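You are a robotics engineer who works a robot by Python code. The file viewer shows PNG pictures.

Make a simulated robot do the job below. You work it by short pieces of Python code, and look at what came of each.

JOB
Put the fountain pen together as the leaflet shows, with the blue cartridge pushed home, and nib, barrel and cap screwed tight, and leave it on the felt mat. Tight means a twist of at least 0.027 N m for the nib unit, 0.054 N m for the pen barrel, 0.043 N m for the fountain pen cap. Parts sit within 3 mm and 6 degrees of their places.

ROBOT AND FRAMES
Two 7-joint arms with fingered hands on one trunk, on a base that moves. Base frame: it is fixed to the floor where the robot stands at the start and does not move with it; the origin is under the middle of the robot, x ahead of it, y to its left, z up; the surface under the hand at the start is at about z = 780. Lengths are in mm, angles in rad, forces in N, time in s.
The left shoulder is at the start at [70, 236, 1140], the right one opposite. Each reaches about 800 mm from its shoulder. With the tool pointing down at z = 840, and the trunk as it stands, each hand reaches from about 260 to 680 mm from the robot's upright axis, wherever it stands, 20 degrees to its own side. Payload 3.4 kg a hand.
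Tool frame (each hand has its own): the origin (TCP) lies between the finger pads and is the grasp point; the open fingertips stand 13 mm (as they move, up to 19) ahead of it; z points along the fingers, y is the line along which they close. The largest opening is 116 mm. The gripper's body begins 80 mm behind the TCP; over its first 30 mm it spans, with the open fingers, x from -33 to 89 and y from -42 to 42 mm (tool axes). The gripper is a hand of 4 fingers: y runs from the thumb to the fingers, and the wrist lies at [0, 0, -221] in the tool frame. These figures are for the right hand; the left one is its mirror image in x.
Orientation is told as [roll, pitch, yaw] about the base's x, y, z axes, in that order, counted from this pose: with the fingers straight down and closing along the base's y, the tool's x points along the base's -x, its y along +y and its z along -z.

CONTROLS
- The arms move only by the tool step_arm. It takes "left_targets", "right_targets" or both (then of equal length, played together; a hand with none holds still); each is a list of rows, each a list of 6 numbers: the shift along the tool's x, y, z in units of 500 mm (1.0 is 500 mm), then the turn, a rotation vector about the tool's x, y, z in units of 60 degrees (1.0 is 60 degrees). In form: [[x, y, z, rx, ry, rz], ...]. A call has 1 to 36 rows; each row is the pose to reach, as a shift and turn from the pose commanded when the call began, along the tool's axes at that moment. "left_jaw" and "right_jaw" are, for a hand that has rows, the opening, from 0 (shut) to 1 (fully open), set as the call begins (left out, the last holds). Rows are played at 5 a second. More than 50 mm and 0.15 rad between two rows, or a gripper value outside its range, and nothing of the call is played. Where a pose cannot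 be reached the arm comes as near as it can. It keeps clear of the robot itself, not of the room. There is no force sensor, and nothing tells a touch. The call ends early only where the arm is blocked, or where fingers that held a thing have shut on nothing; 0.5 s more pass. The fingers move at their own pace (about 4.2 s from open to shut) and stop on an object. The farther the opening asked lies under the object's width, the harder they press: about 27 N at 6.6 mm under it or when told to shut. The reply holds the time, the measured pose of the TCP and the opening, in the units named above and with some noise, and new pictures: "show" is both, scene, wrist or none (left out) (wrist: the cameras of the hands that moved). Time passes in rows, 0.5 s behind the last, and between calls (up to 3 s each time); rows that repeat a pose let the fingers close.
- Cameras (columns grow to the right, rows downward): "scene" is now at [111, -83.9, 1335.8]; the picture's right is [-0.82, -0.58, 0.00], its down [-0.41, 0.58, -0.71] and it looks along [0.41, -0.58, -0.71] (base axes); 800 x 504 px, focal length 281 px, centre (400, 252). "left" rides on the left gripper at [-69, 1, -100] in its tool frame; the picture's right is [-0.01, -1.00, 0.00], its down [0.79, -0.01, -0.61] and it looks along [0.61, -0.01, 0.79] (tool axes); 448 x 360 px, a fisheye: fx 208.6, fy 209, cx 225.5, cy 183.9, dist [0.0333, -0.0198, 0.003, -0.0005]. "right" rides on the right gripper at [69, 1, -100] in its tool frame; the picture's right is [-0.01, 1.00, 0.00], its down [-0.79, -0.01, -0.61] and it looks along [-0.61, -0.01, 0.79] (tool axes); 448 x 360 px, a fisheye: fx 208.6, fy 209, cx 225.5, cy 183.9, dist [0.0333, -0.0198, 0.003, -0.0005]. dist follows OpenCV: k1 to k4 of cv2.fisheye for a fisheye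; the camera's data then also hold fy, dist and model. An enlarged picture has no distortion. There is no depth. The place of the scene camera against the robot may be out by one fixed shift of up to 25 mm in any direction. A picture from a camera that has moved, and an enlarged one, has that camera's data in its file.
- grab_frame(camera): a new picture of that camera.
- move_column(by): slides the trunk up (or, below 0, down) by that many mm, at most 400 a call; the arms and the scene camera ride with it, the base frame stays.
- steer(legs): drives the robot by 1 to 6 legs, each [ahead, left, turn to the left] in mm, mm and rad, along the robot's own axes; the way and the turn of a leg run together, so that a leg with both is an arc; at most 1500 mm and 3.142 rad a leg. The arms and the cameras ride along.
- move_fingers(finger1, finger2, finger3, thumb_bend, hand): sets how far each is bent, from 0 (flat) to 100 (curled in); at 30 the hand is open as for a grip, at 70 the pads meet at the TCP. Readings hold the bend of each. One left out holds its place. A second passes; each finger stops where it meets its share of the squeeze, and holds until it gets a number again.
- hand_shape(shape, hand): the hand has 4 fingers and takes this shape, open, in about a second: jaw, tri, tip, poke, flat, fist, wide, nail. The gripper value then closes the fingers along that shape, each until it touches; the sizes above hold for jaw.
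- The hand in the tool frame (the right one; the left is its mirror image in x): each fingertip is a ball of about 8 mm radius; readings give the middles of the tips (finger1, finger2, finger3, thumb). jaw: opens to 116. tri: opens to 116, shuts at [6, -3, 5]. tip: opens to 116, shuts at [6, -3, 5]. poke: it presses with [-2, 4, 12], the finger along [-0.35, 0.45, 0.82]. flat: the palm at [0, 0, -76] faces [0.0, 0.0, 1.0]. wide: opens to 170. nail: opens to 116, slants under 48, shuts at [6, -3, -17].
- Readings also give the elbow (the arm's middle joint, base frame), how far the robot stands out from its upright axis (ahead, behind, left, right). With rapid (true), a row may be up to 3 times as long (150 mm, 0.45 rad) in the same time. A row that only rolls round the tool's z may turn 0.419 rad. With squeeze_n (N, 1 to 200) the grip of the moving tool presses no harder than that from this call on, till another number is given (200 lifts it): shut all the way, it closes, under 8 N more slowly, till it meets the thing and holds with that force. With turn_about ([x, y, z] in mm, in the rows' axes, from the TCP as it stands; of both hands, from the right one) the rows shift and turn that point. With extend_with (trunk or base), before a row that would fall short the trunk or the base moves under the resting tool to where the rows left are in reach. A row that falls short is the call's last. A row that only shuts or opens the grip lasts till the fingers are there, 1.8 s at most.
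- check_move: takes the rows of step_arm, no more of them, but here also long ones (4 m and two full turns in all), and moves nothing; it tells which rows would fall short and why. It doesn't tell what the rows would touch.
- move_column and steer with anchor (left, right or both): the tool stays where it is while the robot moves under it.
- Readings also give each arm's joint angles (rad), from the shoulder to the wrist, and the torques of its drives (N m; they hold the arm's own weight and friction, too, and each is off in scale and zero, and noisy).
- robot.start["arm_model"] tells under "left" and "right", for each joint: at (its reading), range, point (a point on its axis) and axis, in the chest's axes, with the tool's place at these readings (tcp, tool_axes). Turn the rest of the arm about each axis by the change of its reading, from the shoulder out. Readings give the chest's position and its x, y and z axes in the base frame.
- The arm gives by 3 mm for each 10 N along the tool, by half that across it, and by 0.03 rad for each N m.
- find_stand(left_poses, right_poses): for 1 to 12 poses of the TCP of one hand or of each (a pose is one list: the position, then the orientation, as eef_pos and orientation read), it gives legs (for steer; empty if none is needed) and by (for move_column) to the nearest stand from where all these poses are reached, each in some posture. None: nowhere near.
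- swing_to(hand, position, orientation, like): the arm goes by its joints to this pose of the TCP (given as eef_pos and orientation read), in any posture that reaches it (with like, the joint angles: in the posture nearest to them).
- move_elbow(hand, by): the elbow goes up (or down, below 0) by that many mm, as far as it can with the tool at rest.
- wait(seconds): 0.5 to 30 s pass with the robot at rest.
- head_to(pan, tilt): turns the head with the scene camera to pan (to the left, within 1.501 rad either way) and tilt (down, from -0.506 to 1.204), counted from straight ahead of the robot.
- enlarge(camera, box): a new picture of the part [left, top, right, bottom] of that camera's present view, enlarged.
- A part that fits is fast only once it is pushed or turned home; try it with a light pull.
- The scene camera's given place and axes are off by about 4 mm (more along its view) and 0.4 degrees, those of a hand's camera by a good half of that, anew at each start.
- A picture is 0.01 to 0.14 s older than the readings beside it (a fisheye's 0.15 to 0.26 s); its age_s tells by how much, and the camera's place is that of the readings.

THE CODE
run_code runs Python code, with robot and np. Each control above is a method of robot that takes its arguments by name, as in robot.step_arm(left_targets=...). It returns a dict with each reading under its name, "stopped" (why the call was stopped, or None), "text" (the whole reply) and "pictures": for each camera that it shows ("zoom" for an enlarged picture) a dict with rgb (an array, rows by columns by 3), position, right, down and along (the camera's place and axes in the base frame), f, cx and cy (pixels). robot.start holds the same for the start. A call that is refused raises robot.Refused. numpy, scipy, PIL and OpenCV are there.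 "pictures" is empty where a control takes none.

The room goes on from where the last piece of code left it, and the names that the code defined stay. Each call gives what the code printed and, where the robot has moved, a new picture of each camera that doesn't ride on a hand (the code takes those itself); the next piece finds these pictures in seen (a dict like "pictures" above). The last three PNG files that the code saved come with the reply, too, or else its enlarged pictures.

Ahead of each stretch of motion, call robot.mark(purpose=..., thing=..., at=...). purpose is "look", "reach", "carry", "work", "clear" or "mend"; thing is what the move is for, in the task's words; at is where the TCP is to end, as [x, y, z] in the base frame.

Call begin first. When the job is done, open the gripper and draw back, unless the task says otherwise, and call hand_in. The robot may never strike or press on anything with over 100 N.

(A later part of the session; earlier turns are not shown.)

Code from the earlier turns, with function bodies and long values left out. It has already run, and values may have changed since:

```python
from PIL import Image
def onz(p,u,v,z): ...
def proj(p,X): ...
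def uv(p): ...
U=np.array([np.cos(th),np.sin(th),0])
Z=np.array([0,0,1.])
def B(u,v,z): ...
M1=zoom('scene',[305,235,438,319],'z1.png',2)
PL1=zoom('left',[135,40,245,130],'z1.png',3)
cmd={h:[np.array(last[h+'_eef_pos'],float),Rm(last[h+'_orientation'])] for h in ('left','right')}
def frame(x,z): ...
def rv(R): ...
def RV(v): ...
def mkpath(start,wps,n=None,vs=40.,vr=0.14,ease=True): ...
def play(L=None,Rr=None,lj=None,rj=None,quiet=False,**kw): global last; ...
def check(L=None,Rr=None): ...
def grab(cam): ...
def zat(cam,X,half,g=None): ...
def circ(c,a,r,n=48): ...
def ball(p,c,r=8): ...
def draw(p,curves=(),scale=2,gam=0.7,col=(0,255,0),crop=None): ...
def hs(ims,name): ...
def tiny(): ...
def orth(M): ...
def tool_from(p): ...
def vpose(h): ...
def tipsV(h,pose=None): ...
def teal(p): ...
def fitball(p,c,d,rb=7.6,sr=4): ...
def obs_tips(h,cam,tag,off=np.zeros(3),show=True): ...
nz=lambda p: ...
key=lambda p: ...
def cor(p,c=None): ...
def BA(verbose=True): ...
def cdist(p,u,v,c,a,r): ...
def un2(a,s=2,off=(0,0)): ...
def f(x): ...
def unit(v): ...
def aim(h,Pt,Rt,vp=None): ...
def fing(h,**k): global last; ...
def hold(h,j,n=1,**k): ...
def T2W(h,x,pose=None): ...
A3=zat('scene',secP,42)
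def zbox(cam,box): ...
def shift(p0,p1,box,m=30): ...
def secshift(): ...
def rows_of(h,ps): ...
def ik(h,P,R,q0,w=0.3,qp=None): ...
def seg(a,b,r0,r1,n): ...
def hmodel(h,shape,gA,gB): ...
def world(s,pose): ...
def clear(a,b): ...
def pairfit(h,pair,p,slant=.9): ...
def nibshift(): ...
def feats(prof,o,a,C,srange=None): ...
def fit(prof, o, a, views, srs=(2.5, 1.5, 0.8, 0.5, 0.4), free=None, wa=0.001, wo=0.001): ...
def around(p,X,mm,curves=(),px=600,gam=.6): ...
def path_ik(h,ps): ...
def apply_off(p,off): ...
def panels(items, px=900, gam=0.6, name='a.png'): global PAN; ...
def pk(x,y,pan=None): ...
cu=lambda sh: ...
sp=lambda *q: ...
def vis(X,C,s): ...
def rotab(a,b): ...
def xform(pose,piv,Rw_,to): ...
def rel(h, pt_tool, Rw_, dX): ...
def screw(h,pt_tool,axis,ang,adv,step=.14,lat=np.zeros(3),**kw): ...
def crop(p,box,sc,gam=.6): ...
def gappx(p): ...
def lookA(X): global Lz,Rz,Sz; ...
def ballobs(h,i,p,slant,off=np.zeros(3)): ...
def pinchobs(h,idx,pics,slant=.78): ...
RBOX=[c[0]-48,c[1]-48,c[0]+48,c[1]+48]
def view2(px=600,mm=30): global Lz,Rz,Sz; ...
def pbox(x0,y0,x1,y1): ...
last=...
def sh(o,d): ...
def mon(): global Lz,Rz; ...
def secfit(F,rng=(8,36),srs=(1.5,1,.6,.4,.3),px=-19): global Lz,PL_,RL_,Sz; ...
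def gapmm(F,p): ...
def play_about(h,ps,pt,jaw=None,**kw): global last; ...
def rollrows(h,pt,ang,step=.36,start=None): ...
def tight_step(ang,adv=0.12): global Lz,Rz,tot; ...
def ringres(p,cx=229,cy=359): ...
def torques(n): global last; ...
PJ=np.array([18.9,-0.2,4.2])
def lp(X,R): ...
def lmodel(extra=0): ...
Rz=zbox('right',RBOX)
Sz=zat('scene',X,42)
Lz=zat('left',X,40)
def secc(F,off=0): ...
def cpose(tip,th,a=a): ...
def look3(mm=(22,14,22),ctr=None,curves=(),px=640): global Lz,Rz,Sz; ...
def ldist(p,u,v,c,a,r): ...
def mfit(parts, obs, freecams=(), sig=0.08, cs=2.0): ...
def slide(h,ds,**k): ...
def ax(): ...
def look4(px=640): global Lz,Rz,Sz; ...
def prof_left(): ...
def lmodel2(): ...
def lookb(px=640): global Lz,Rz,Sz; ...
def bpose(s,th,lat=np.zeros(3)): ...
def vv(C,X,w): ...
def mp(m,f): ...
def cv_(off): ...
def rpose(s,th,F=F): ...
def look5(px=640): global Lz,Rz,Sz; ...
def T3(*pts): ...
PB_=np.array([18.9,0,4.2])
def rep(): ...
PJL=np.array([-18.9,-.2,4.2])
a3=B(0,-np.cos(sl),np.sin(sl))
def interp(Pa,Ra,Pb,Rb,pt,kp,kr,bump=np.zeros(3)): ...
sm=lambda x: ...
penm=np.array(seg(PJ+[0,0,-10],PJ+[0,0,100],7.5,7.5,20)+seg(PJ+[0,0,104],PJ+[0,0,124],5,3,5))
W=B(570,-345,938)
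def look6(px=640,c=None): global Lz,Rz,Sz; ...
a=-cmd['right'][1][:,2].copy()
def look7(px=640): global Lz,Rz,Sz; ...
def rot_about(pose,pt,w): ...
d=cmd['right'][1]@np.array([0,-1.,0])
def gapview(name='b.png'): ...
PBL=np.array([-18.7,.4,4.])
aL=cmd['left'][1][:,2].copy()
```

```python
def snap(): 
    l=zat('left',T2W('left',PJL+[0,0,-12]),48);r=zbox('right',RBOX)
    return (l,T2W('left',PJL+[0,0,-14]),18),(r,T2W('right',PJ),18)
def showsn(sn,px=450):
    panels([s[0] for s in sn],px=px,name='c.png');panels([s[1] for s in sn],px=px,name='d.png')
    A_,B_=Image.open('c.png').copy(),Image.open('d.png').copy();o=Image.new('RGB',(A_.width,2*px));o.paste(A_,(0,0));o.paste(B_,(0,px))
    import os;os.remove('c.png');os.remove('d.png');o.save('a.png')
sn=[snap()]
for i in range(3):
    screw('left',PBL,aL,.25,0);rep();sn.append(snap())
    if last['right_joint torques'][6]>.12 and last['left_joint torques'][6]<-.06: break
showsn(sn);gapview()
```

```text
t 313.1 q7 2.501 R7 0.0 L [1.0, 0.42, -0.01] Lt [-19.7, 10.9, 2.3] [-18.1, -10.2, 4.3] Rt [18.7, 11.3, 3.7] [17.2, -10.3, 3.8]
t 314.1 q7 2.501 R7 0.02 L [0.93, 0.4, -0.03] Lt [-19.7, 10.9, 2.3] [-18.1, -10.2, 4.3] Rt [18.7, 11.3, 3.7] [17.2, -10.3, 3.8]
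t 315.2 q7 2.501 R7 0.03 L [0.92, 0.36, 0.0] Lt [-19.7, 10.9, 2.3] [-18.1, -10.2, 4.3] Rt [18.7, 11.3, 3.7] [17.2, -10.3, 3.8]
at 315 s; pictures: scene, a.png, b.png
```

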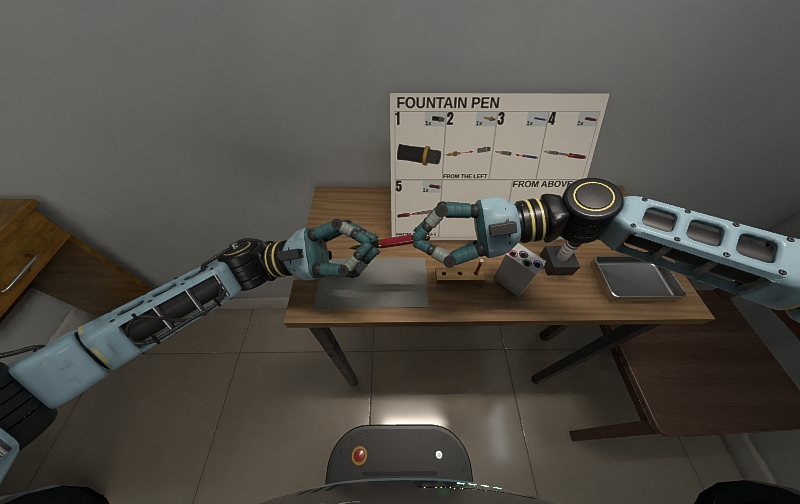

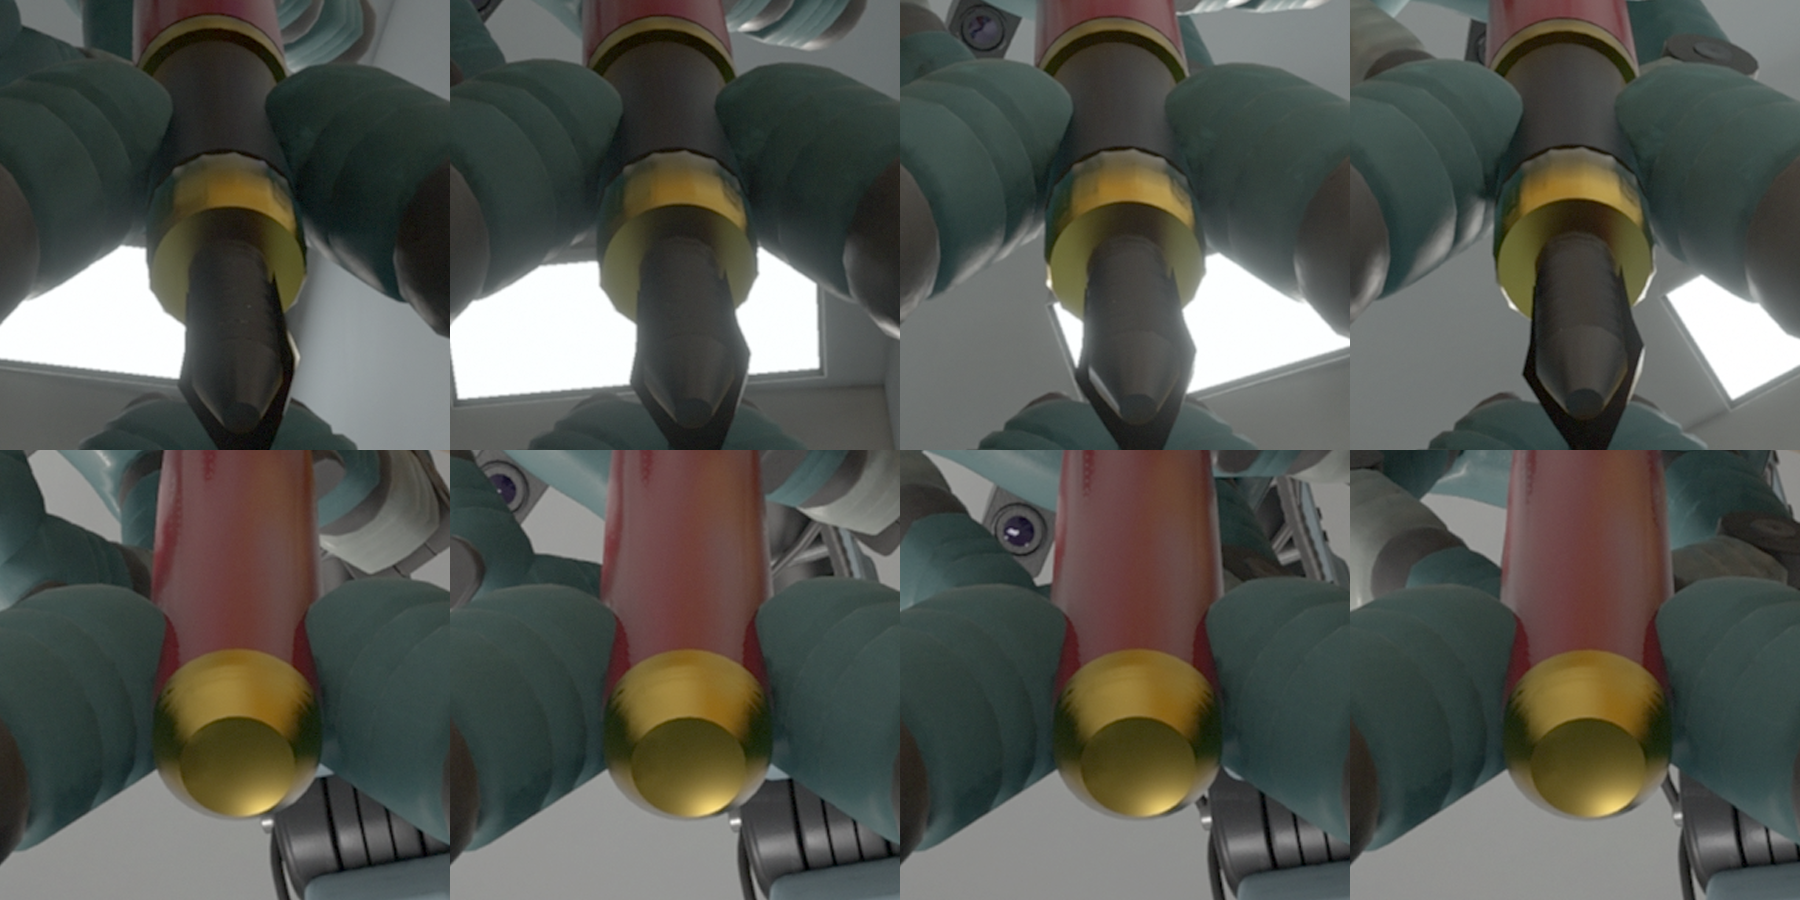

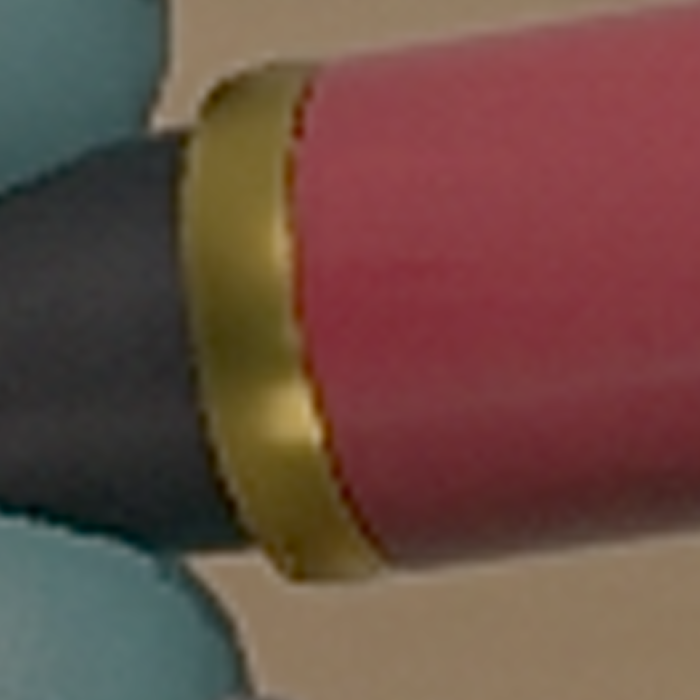

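```python
print(uv(np.array(last['left_elbow'])),last['left_joint angles'])
sn=[snap()]
for i in range(3):
    screw('left',PBL,aL,.2,0);rep();sn.append(snap())
    if last['right_joint torques'][6]-last['left_joint torques'][6]>.19: break
print(uv(np.array(last['left_elbow'])),last['left_joint angles'])
showsn(sn);gapview()
```

```text
[318.647  43.414 972.5  ] [0.438, 0.887, -0.916, 1.735, -0.208, 0.986, -1.026]
t 316.2 q7 2.501 R7 -0.01 L [0.87, 0.31, 0.05] Lt [-19.7, 10.9, 2.3] [-18.1, -10.2, 4.3] Rt [18.7, 11.3, 3.7] [17.2, -10.3, 3.8]
t 317.3 q7 2.501 R7 0.06 L [0.76, 0.25, -0.01] Lt [-19.7, 10.9, 2.3] [-18.1, -10.2, 4.3] Rt [18.7, 11.3, 3.7] [17.2, -10.3, 3.8]
t 318.3 q7 2.499 R7 0.09 L [0.77, 0.33, -0.04] Lt [-19.7, 10.9, 2.3] [-19.2, -9.7, 4.1] Rt [18.7, 11.3, 3.7] [17.2, -10.3, 3.8]
[306.022  39.379 960.4  ] [0.328, 0.843, -0.801, 1.747, -0.314, 0.995, -1.573]
at 318 s; pictures: scene, a.png, b.png
```

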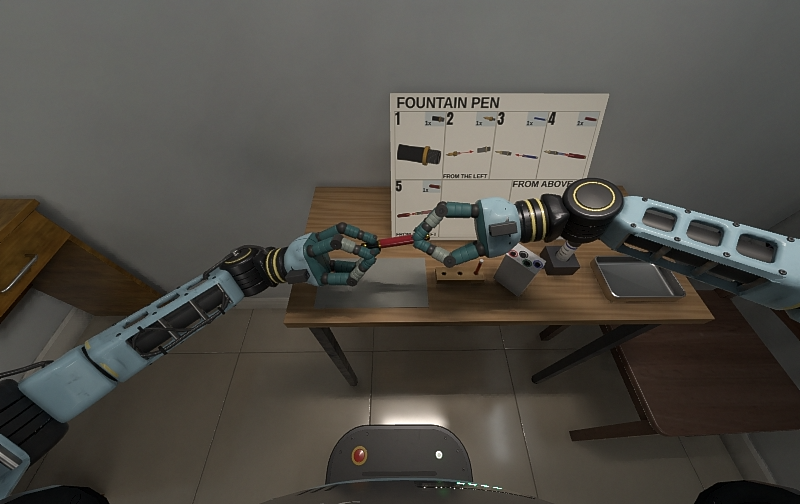

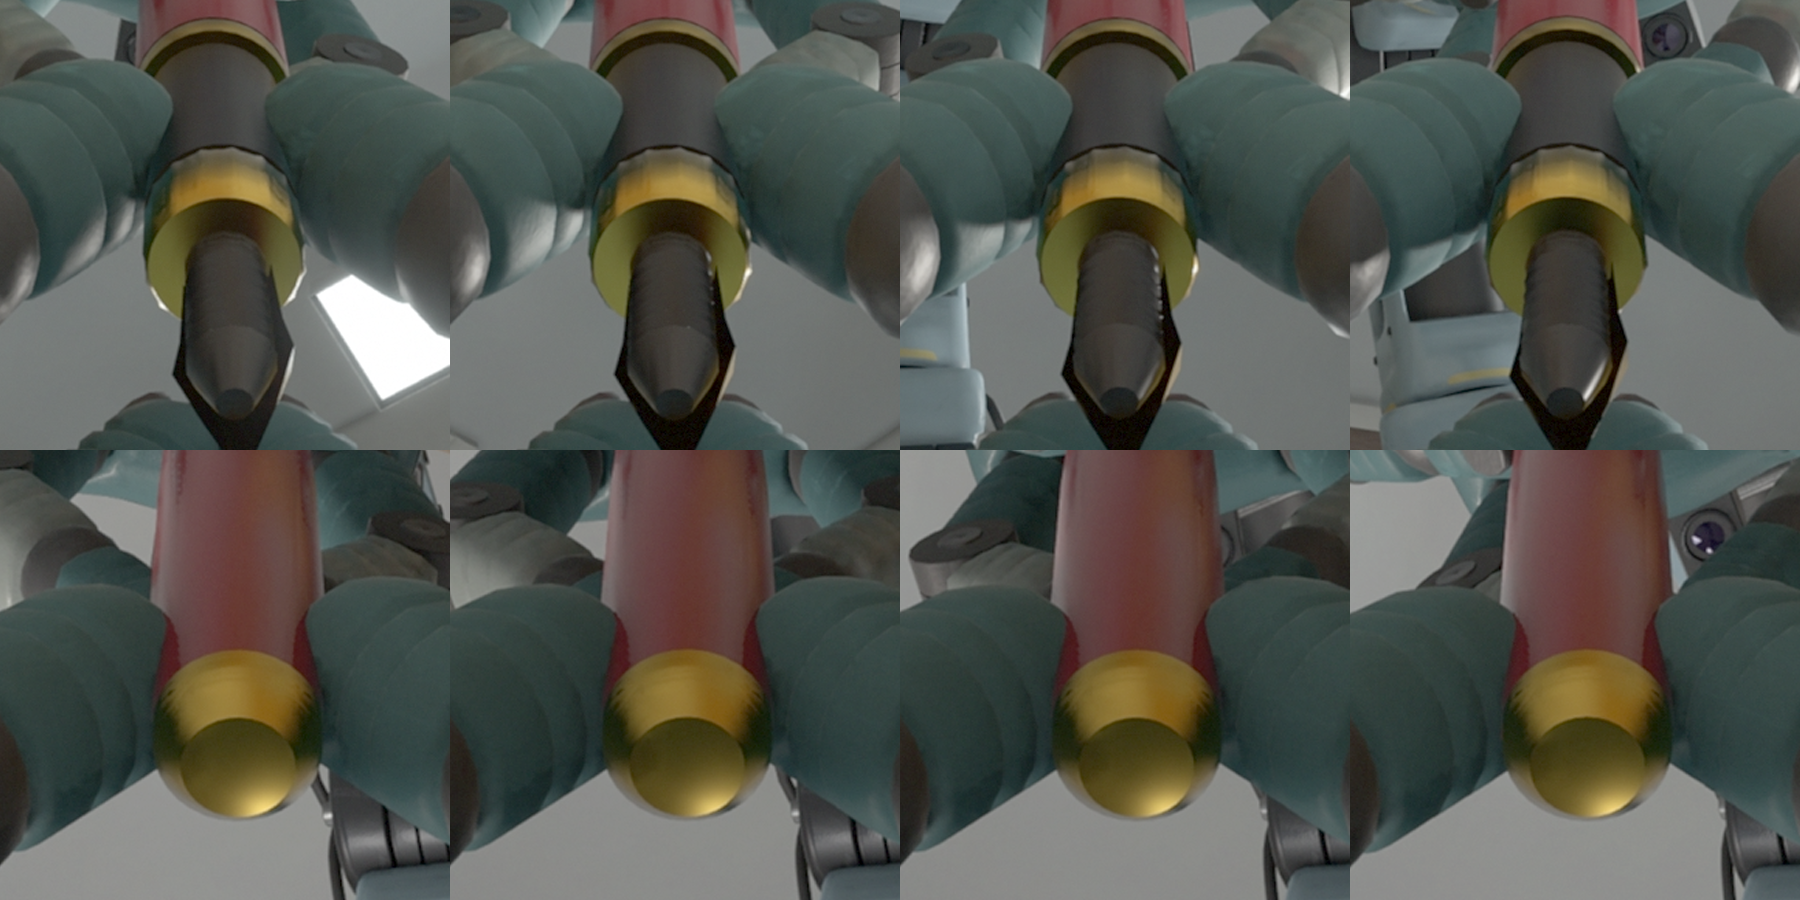

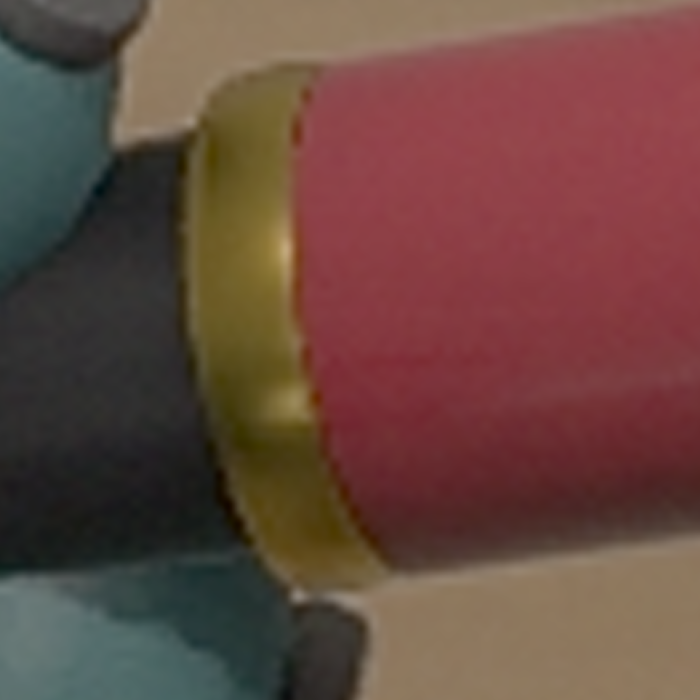

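```python
sn=[snap()]
for i in range(3):
    screw('left',PBL,aL,.14,0);rep();sn.append(snap())
    if last['right_joint torques'][6]-last['left_joint torques'][6]>.22: break
print(uv(np.array(last['left_elbow'])),last['left_joint angles'])
showsn(sn)
```

```text
t 319.2 q7 2.499 R7 0.13 L [0.85, 0.14, -0.06] Lt [-19.7, 10.9, 2.3] [-19.2, -9.7, 4.1] Rt [18.7, 11.3, 3.7] [17.2, -10.3, 3.8]
t 320.0 q7 2.499 R7 0.12 L [0.79, 0.2, -0.06] Lt [-19.7, 10.9, 2.3] [-19.2, -9.7, 4.1] Rt [18.7, 11.3, 3.7] [17.2, -10.3, 3.8]
t 320.9 q7 2.501 R7 0.14 L [0.75, 0.26, -0.03] Lt [-19.6, 11.0, 3.5] [-19.2, -9.7, 4.1] Rt [18.7, 11.3, 3.7] [17.2, -10.3, 3.8]
[297.252  26.226 944.3  ] [0.257, 0.775, -0.707, 1.723, -0.417, 1.031, -1.944]
at 321 s; pictures: scene, a.png
```

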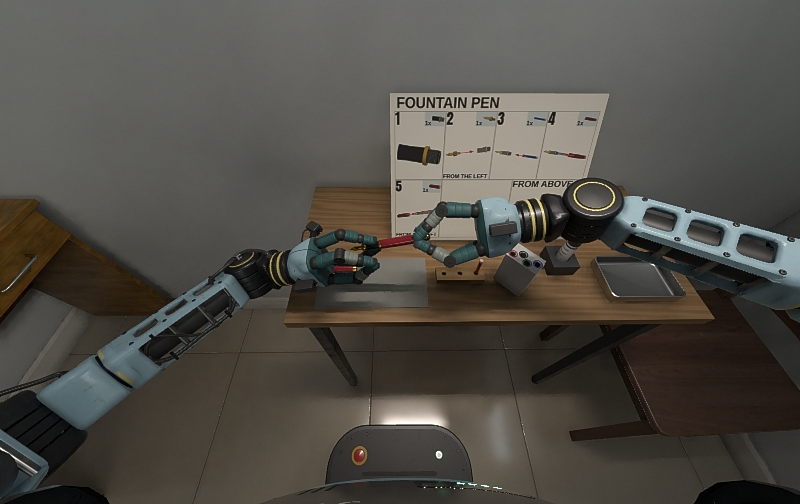

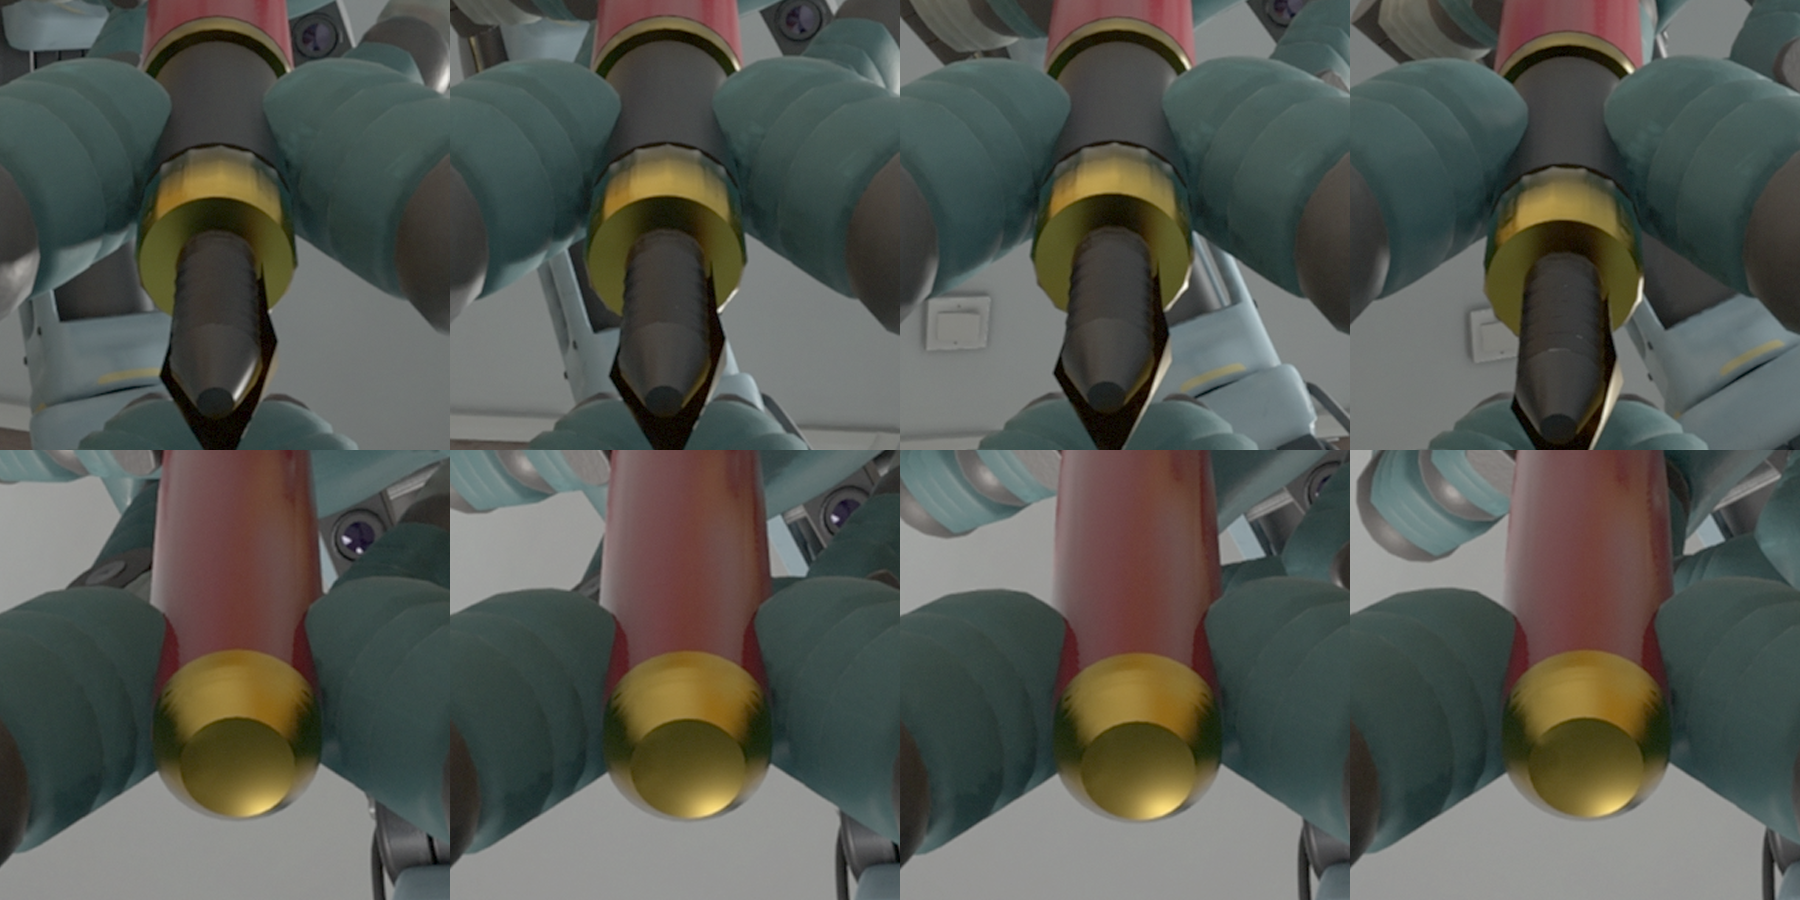

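```python
ta=torques(3)
robot.mark(purpose='clear',thing='pen grip section',at=list(map(float,cmd['left'][0]-50*aL)))
hold('left',34,quiet=True);rep()
tb=torques(3);print('dR7',(ta-tb).mean(0)[13],'dL7',(ta-tb).mean(0)[6]);look6()
```

```text
R7 [0.06 0.07 0.08] 
mean L [8.437 4.24  4.637 2.647 0.857 0.28  0.017] 
mean R [12.873  1.31   8.76   0.963  0.583  0.11   0.07 ] 
sd [0.27  0.238 0.059 0.034 0.045 0.033 0.005 0.275 0.239 0.155 0.139 0.017 0.028 0.008]
t 324.0 q7 2.503 R7 0.06 L [0.98, 0.26, 0.06] Lt [-18.6, 25.3, 4.6] [-19.5, -25.1, 3.8] Rt [18.7, 11.3, 3.7] [17.2, -10.3, 3.8]
R7 [0.04 0.01 0.  ] 
mean L [8.507 4.03  4.697 2.69  0.977 0.287 0.037] 
mean R [12.743  1.473  8.407  1.217  0.477  0.04   0.017] 
sd [0.137 0.164 0.017 0.131 0.012 0.009 0.012 0.158 0.111 0.031 0.13  0.005 0.    0.017]
dR7 0.05333333333333334 dL7 -0.02
at 326 s; pictures: scene, a.png
```

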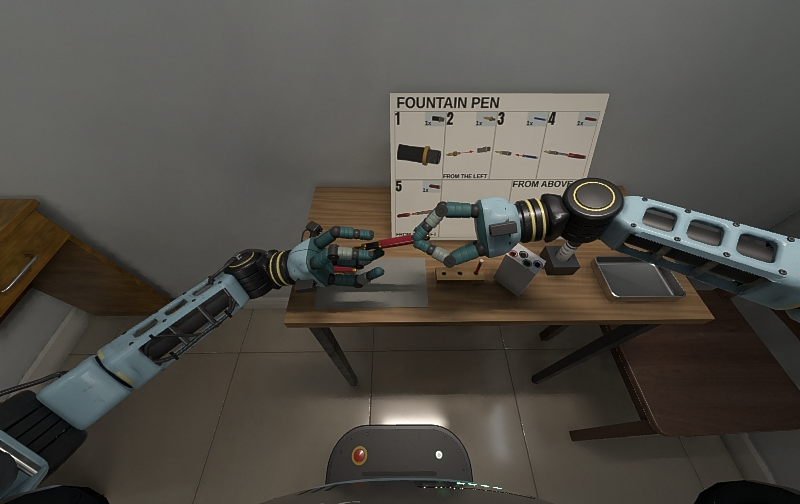

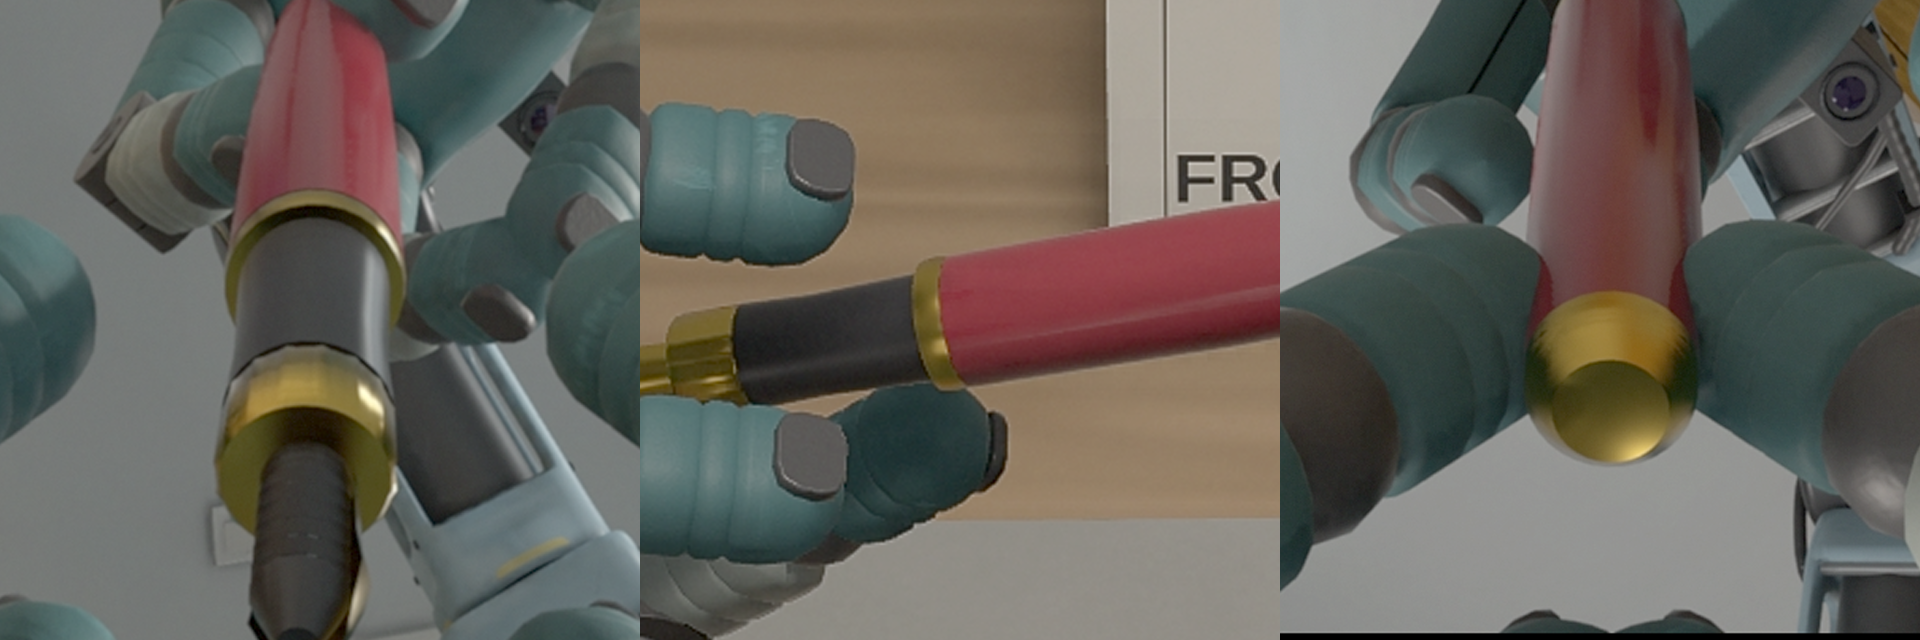

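```python
cmo,cen=B(620,-297,791.4),B(619.5,-234.5,791.4);cc_=(cmo+cen)/2
Sc=zat('scene',cc_,42)
cand=[]
for k,v in list(globals().items()):
    if isinstance(v,dict) and 'rgb' in v and 'position' in v and 'cam' in v:
        try:
            q=cor(v);dz=(cc_-q['position'])@q['along'];m=proj(q,cc_)[0];Hh,Ww=v['rgb'].shape[:2]
            if dz>0 and 20<m[0]<Ww-20 and 20<m[1]<Hh-20: cand.append((round(v['f']/np.linalg.norm(cc_-q['position']),2),k,uv(unit(cc_-q['position'])).round(2)))
        except Exception as e: pass
print(sorted(cand,key=lambda x:-x[0])[:14])
top=[globals()[k] for _,k,_ in sorted(cand,key=lambda x:-x[0])[:3]]
panels([(p,cc_,40) for p in top],px=640);
```

```text
[(np.float64(3.63), 'GR', array([ 0.28,  0.64, -0.72])), (np.float64(2.72), 'SC1', array([ 0.52,  0.19, -0.83])), (np.float64(2.72), 'Sz', array([ 0.53,  0.19, -0.83])), (np.float64(2.72), 'S0_', array([ 0.53,  0.19, -0.83])), (np.float64(2.72), 'Sz0', array([ 0.53,  0.19, -0.83])), (np.float64(2.72), 'Se', array([ 0.53,  0.19, -0.83])), (np.float64(2.71), 'M1', array([ 0.52,  0.2 , -0.83])), (np.float64(2.71), 'A3', array([ 0.52,  0.19, -0.83])), (np.float64(2.7), 'Sc', array([ 0.53,  0.19, -0.83])), (np.float64(2.7), 'Sm', array([ 0.52,  0.19, -0.83])), (np.float64(1.28), 'PL1', array([-0.14,  0.31, -0.94])), (np.float64(0.6), 'gr', array([ 0.06,  0.86, -0.5 ])), (np.float64(0.45), 's1', array([ 0.52,  0.2 , -0.83])), (np.float64(0.45), 'sg', array([ 0.52,  0.19, -0.83]))]
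at 326 s; pictures: a.png
```

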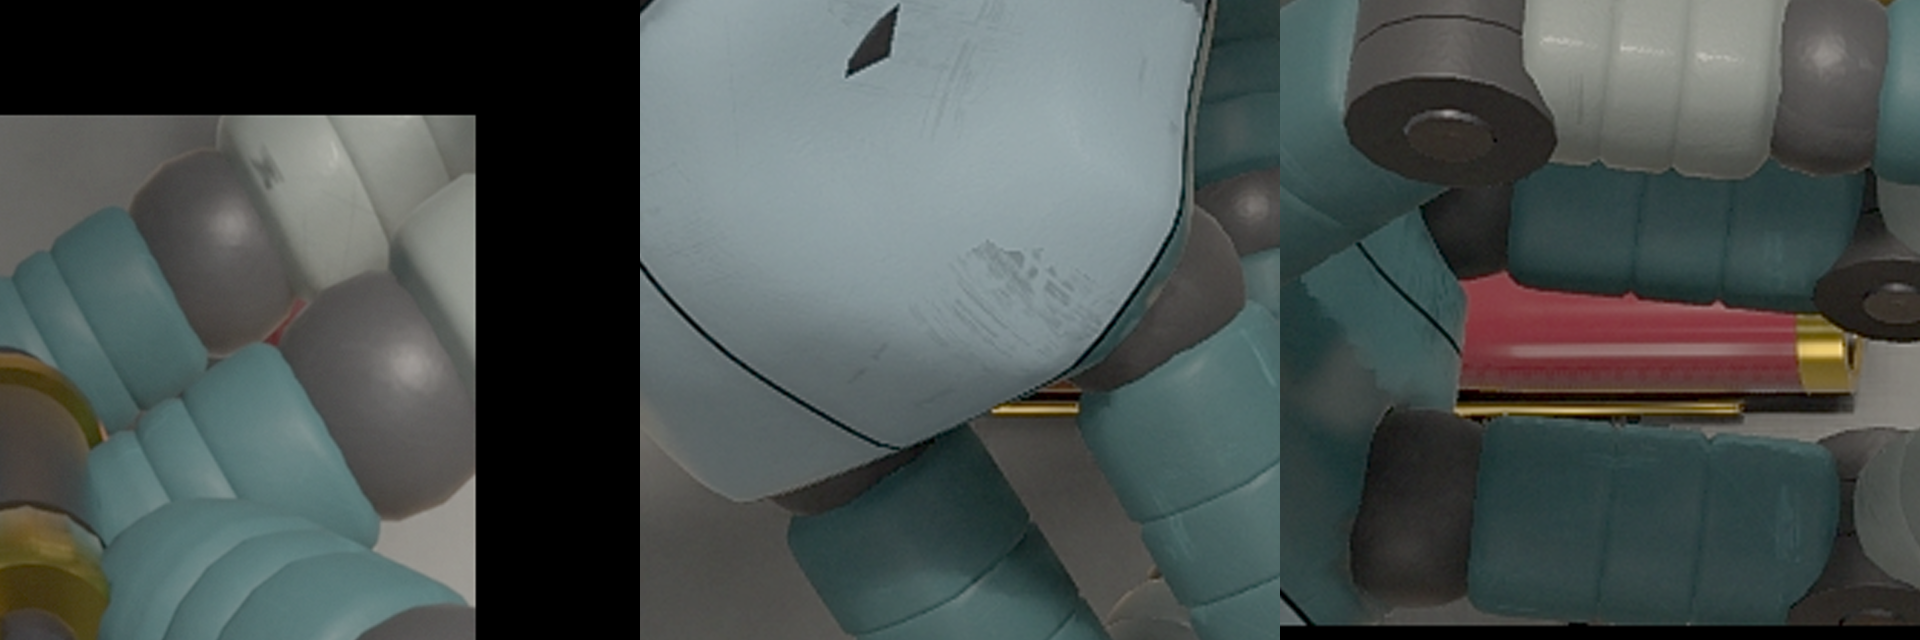

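```python
cd=unit(cmo-cen);cu=[circ(cmo,cd,8.7),circ(cen,cd,6)]
panels([(p,cc_,40,cu) for p in (M1,A3,PL1)],px=640);
```

```text
at 326 s; pictures: a.png
```

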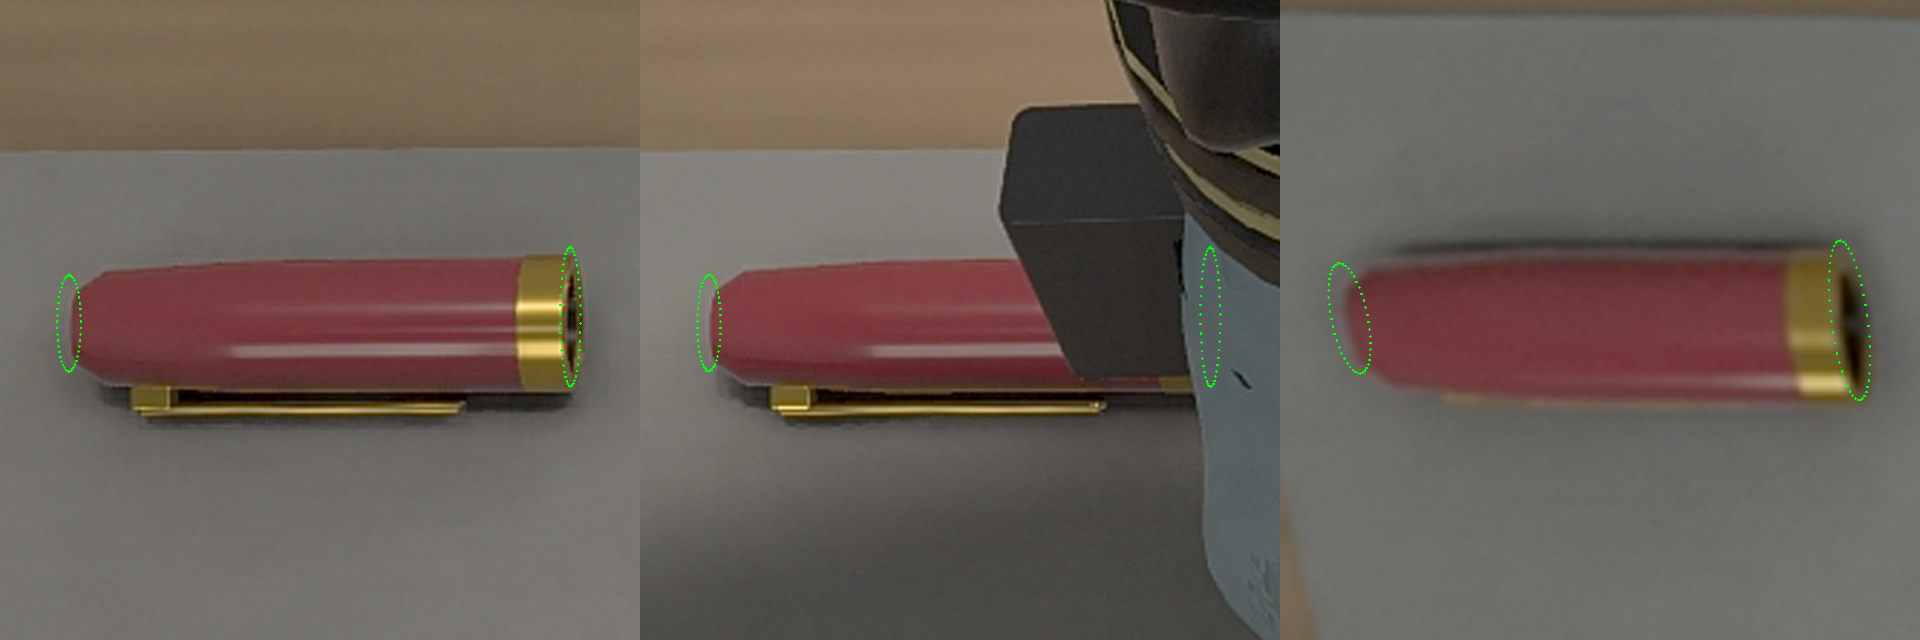

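```python
g=grab('scene');p=zbox('scene',[230,180,470,331])
crop(p,(0,0,800,504),2,.7).save('a.png');Pd=p
for px in ((185,313),(130,318),(57,197)): print(uv(onz(cor(g),*px,0)),uv(onz(cor(g),*px,800)))
```

```text
[866.08  661.102   0.   ] [515.148  19.961 800.   ]
[841.99  916.271   0.   ] [505.82  118.756 800.   ]
[1688.577 1854.336    0.   ] [833.598 481.952 800.   ]
at 326 s; pictures: a.png
```

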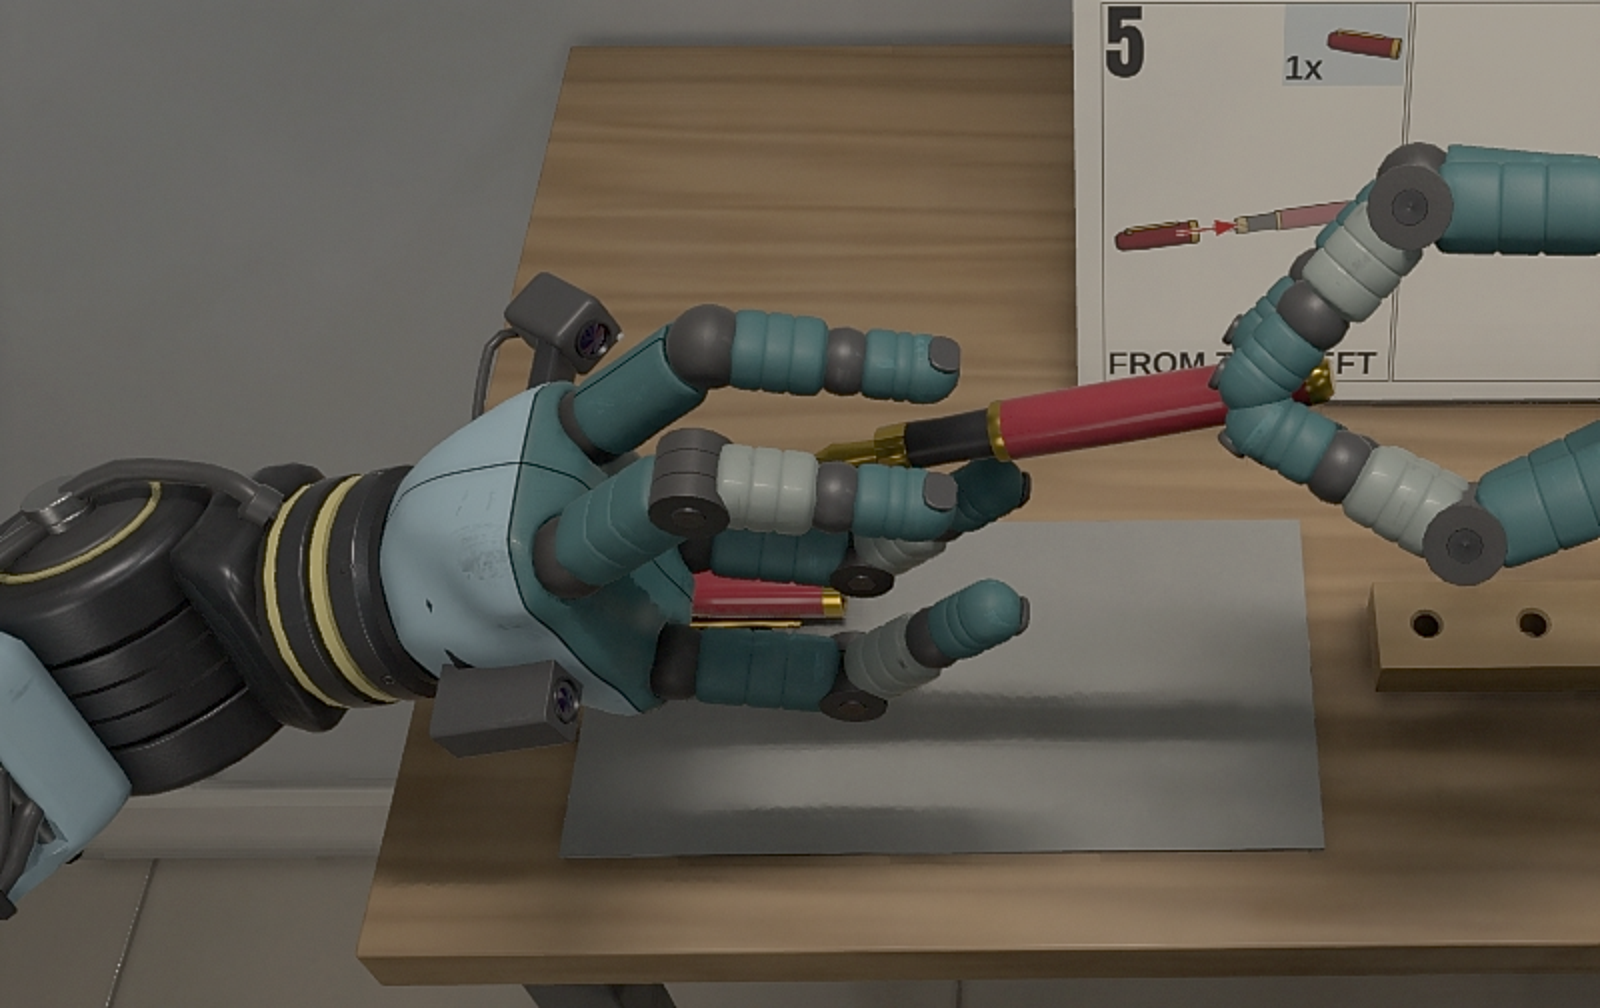

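```python
for px in ((358,955),(570,47),(415,712)): print(uv(onz(cor(Pd),px[0]/2,px[1]/2,780.5)))
def deskclear(w):
    q=np.array([uv(x) for x in w[:,:3]]);dv=np.maximum(q[:,1]+163,0);dz=np.maximum(q[:,2]-np.where(q[:,1]<-216,782.7,780.5),0);c=np.hypot(dv,dz)-w[:,3];return c
hlj=hmodel('left','jaw',28,28);cp=cen+cd*14+Z*.9;qL=np.array(last['left_joint angles'])
for al in (15,20,25,30,35,40):
    r=np.radians(al);Rc=frame(Z,cd*np.cos(r)-Z*np.sin(r));P=cp-Rc@PJL;w=world(hlj,(P,Rc));c=deskclear(w)
    camp=uv(P+Rc@np.array([-69,1,-100]))
    print(al,'finger',c[4:21].min().round(1),'rest',c[84:].min().round(1),c[84:].argmin()+84,'cam',camp.round(),ik('left',P,Rc,np.r_[.7,.9,-1.2,1.6,-.3,1,0]))
tiny()
```

```text
[ 501.278 -164.276  780.5  ]
[ 891.574 -161.329  780.5  ]
[ 581.287 -163.755  780.5  ]
15 finger 5.0 rest 19.6 117 cam [ 618. -135.  771.] (array([ 0.735,  0.907, -1.204,  1.312, -0.499,  1.095, -0.348]), np.float64(0.0003297053849991584))
20 finger 6.4 rest 24.6 134 cam [ 617. -133.  781.] (array([ 0.78 ,  0.941, -1.24 ,  1.384, -0.577,  1.03 , -0.263]), np.float64(0.00020602620979031386))
25 finger 7.8 rest 26.0 134 cam [ 617. -133.  791.] (array([ 0.831,  0.966, -1.278,  1.45 , -0.666,  0.975, -0.166]), np.float64(0.00013211051658247952))
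30 finger 9.1 rest 28.5 134 cam [ 617. -133.  801.] (array([ 0.886,  0.984, -1.318,  1.509, -0.767,  0.933, -0.056]), np.float64(0.00020132911425699233))
35 finger 10.4 rest 32.9 134 cam [ 617. -134.  811.] (array([ 0.941,  0.992, -1.357,  1.561, -0.878,  0.905,  0.065]), np.float64(0.0003527598386936924))
40 finger 11.6 rest 38.5 134 cam [ 618. -136.  821.] (array([ 0.993,  0.992, -1.389,  1.606, -0.998,  0.895,  0.194]), np.float64(0.0005253511731302356))
at 326 s; pictures: t.png
```

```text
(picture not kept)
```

```python
r=np.radians(22);Rc=frame(Z,cd*np.cos(r)-Z*np.sin(r));cp=cen+cd*14+Z*.7-U*.3;Pc=cp-Rc@PJL
PL,RL=vpose('left');PR,RR=vpose('right')
def lp(x,f): R_=RL@RV(rv(RL.T@Rc)*f);return aim('left',x-R_@PJL,R_,vp=(PL,RL))
c0=PL+RL@PJL
pl=mkpath(cmd['left'],[lp(c0-aL*58,.12),lp(B(600,-255,870),.62),lp(cp+Z*13,1)],vs=20,vr=.13,n=17);pl.append(pl[-1]);n=len(pl)
w_=np.r_[np.zeros(n-15),.5,np.ones(13),.5];ang=np.cumsum(w_)/w_.sum()*5.65
pr=[(cmd['right'][0],cmd['right'][1]@RV([0,0,-x])) for x in ang]
hl=hmodel('left','jaw',34,34)
print(n,[(clear(world(hl,l),world(penm,r))[0],deskclear(world(hl,l)).min().round()) for l,r in zip(pl,pr)])
check(pl,pr);tiny()
```

```text
18 [(8.0, np.float64(55.0)), (10.1, np.float64(67.0)), (12.7, np.float64(72.0)), (13.2, np.float64(68.0)), (14.9, np.float64(64.0)), (17.5, np.float64(61.0)), (17.7, np.float64(59.0)), (26.0, np.float64(56.0)), (39.4, np.float64(54.0)), (54.5, np.float64(52.0)), (68.0, np.float64(49.0)), (72.9, np.float64(45.0)), (78.0, np.float64(40.0)), (82.9, np.float64(35.0)), (87.5, np.float64(28.0)), (89.3, np.float64(19.0)), (88.7, np.float64(16.0)), (87.7, np.float64(16.0))]
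every row is in reach
left fingertips at the last pose, as now bent (base frame): [[452.0, -459.0, 806.0], [447.0, -472.0, 841.0], [493.0, -491.0, 841.0], [498.0, -478.0, 806.0]]
right fingertips at the last pose, as now bent (base frame): [[339.0, -602.0, 954.0], [344.0, -595.0, 991.0], [353.0, -598.0, 993.0], [360.0, -610.0, 958.0]]
at 326 s; pictures: scene, t.png
```

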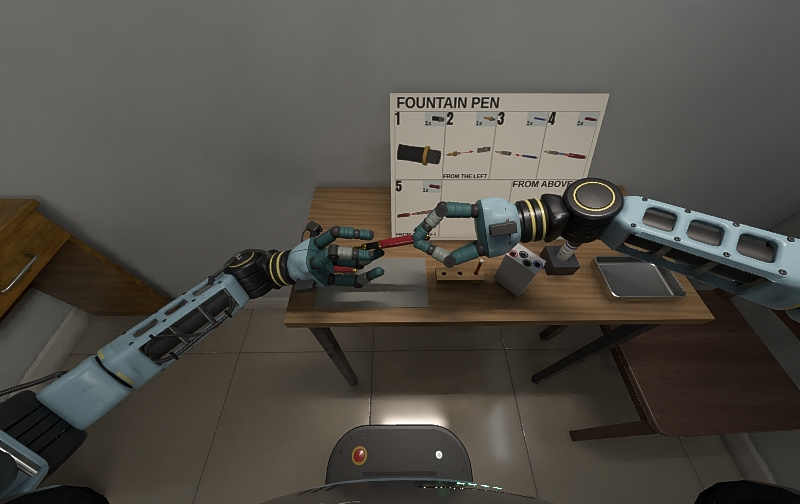

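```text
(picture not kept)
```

```python
robot.mark(purpose='reach',thing='fountain pen cap',at=list(map(float,Pc)))
play(pl,pr,lj=30)
def lookc(px=640):
    global Sz,Rz,Lz
    c=T2W('left',PJL);Sz=zat('scene',c,42);Lz=zat('left',c,65);Rz=zbox('right',RBOX)
    cu=[circ(cmo,cd,8.4),circ(cen+14*cd,cd,7.7)]
    panels([(Sz,c,35,cu),(Lz,c,32,cu),(Rz,T2W('right',PJ),25)],px=px);print(uv(c),uv(cp))
lookc()
```

```text
left t 329.8 pos [ 620.513 -248.91   824.2  ] err [-0.336  1.819 -1.201] [ 0.003 -0.003  0.002] gap 29.0 bend [60.0, 60.0, 60.0, 60.0] 
  tips [[-18.9, 22.8, 4.7], [19.3, 21.7, 3.3], [18.5, -22.5, 4.2], [-19.3, -22.8, 5.1]] 
  q [0.745, 0.972, -1.154, 1.463, -0.675, 1.016, -0.168] tau [11.0, 5.6, 5.92, 0.96, 0.94, 0.1, 0.03]
right t 329.8 pos [ 556.946 -420.835  974.5  ] err [1.391 2.028 0.329] [-0.    -0.003  0.003] gap 6.0 bend [68.0, 72.0, 72.0, 67.0] 
  tips [[18.7, 11.3, 3.7], [-19.1, 4.8, 3.2], [-18.7, -4.4, 2.3], [17.2, -10.3, 3.8]] 
  q [0.353, 0.778, -0.485, 2.04, 1.941, -1.031, -2.728] tau [12.0, 1.72, 6.46, 2.29, 0.61, 0.33, 0.0]
[ 618.313 -247.803  806.026] [ 619.312 -248.5    792.1  ]
at 330 s; pictures: scene, a.png
```

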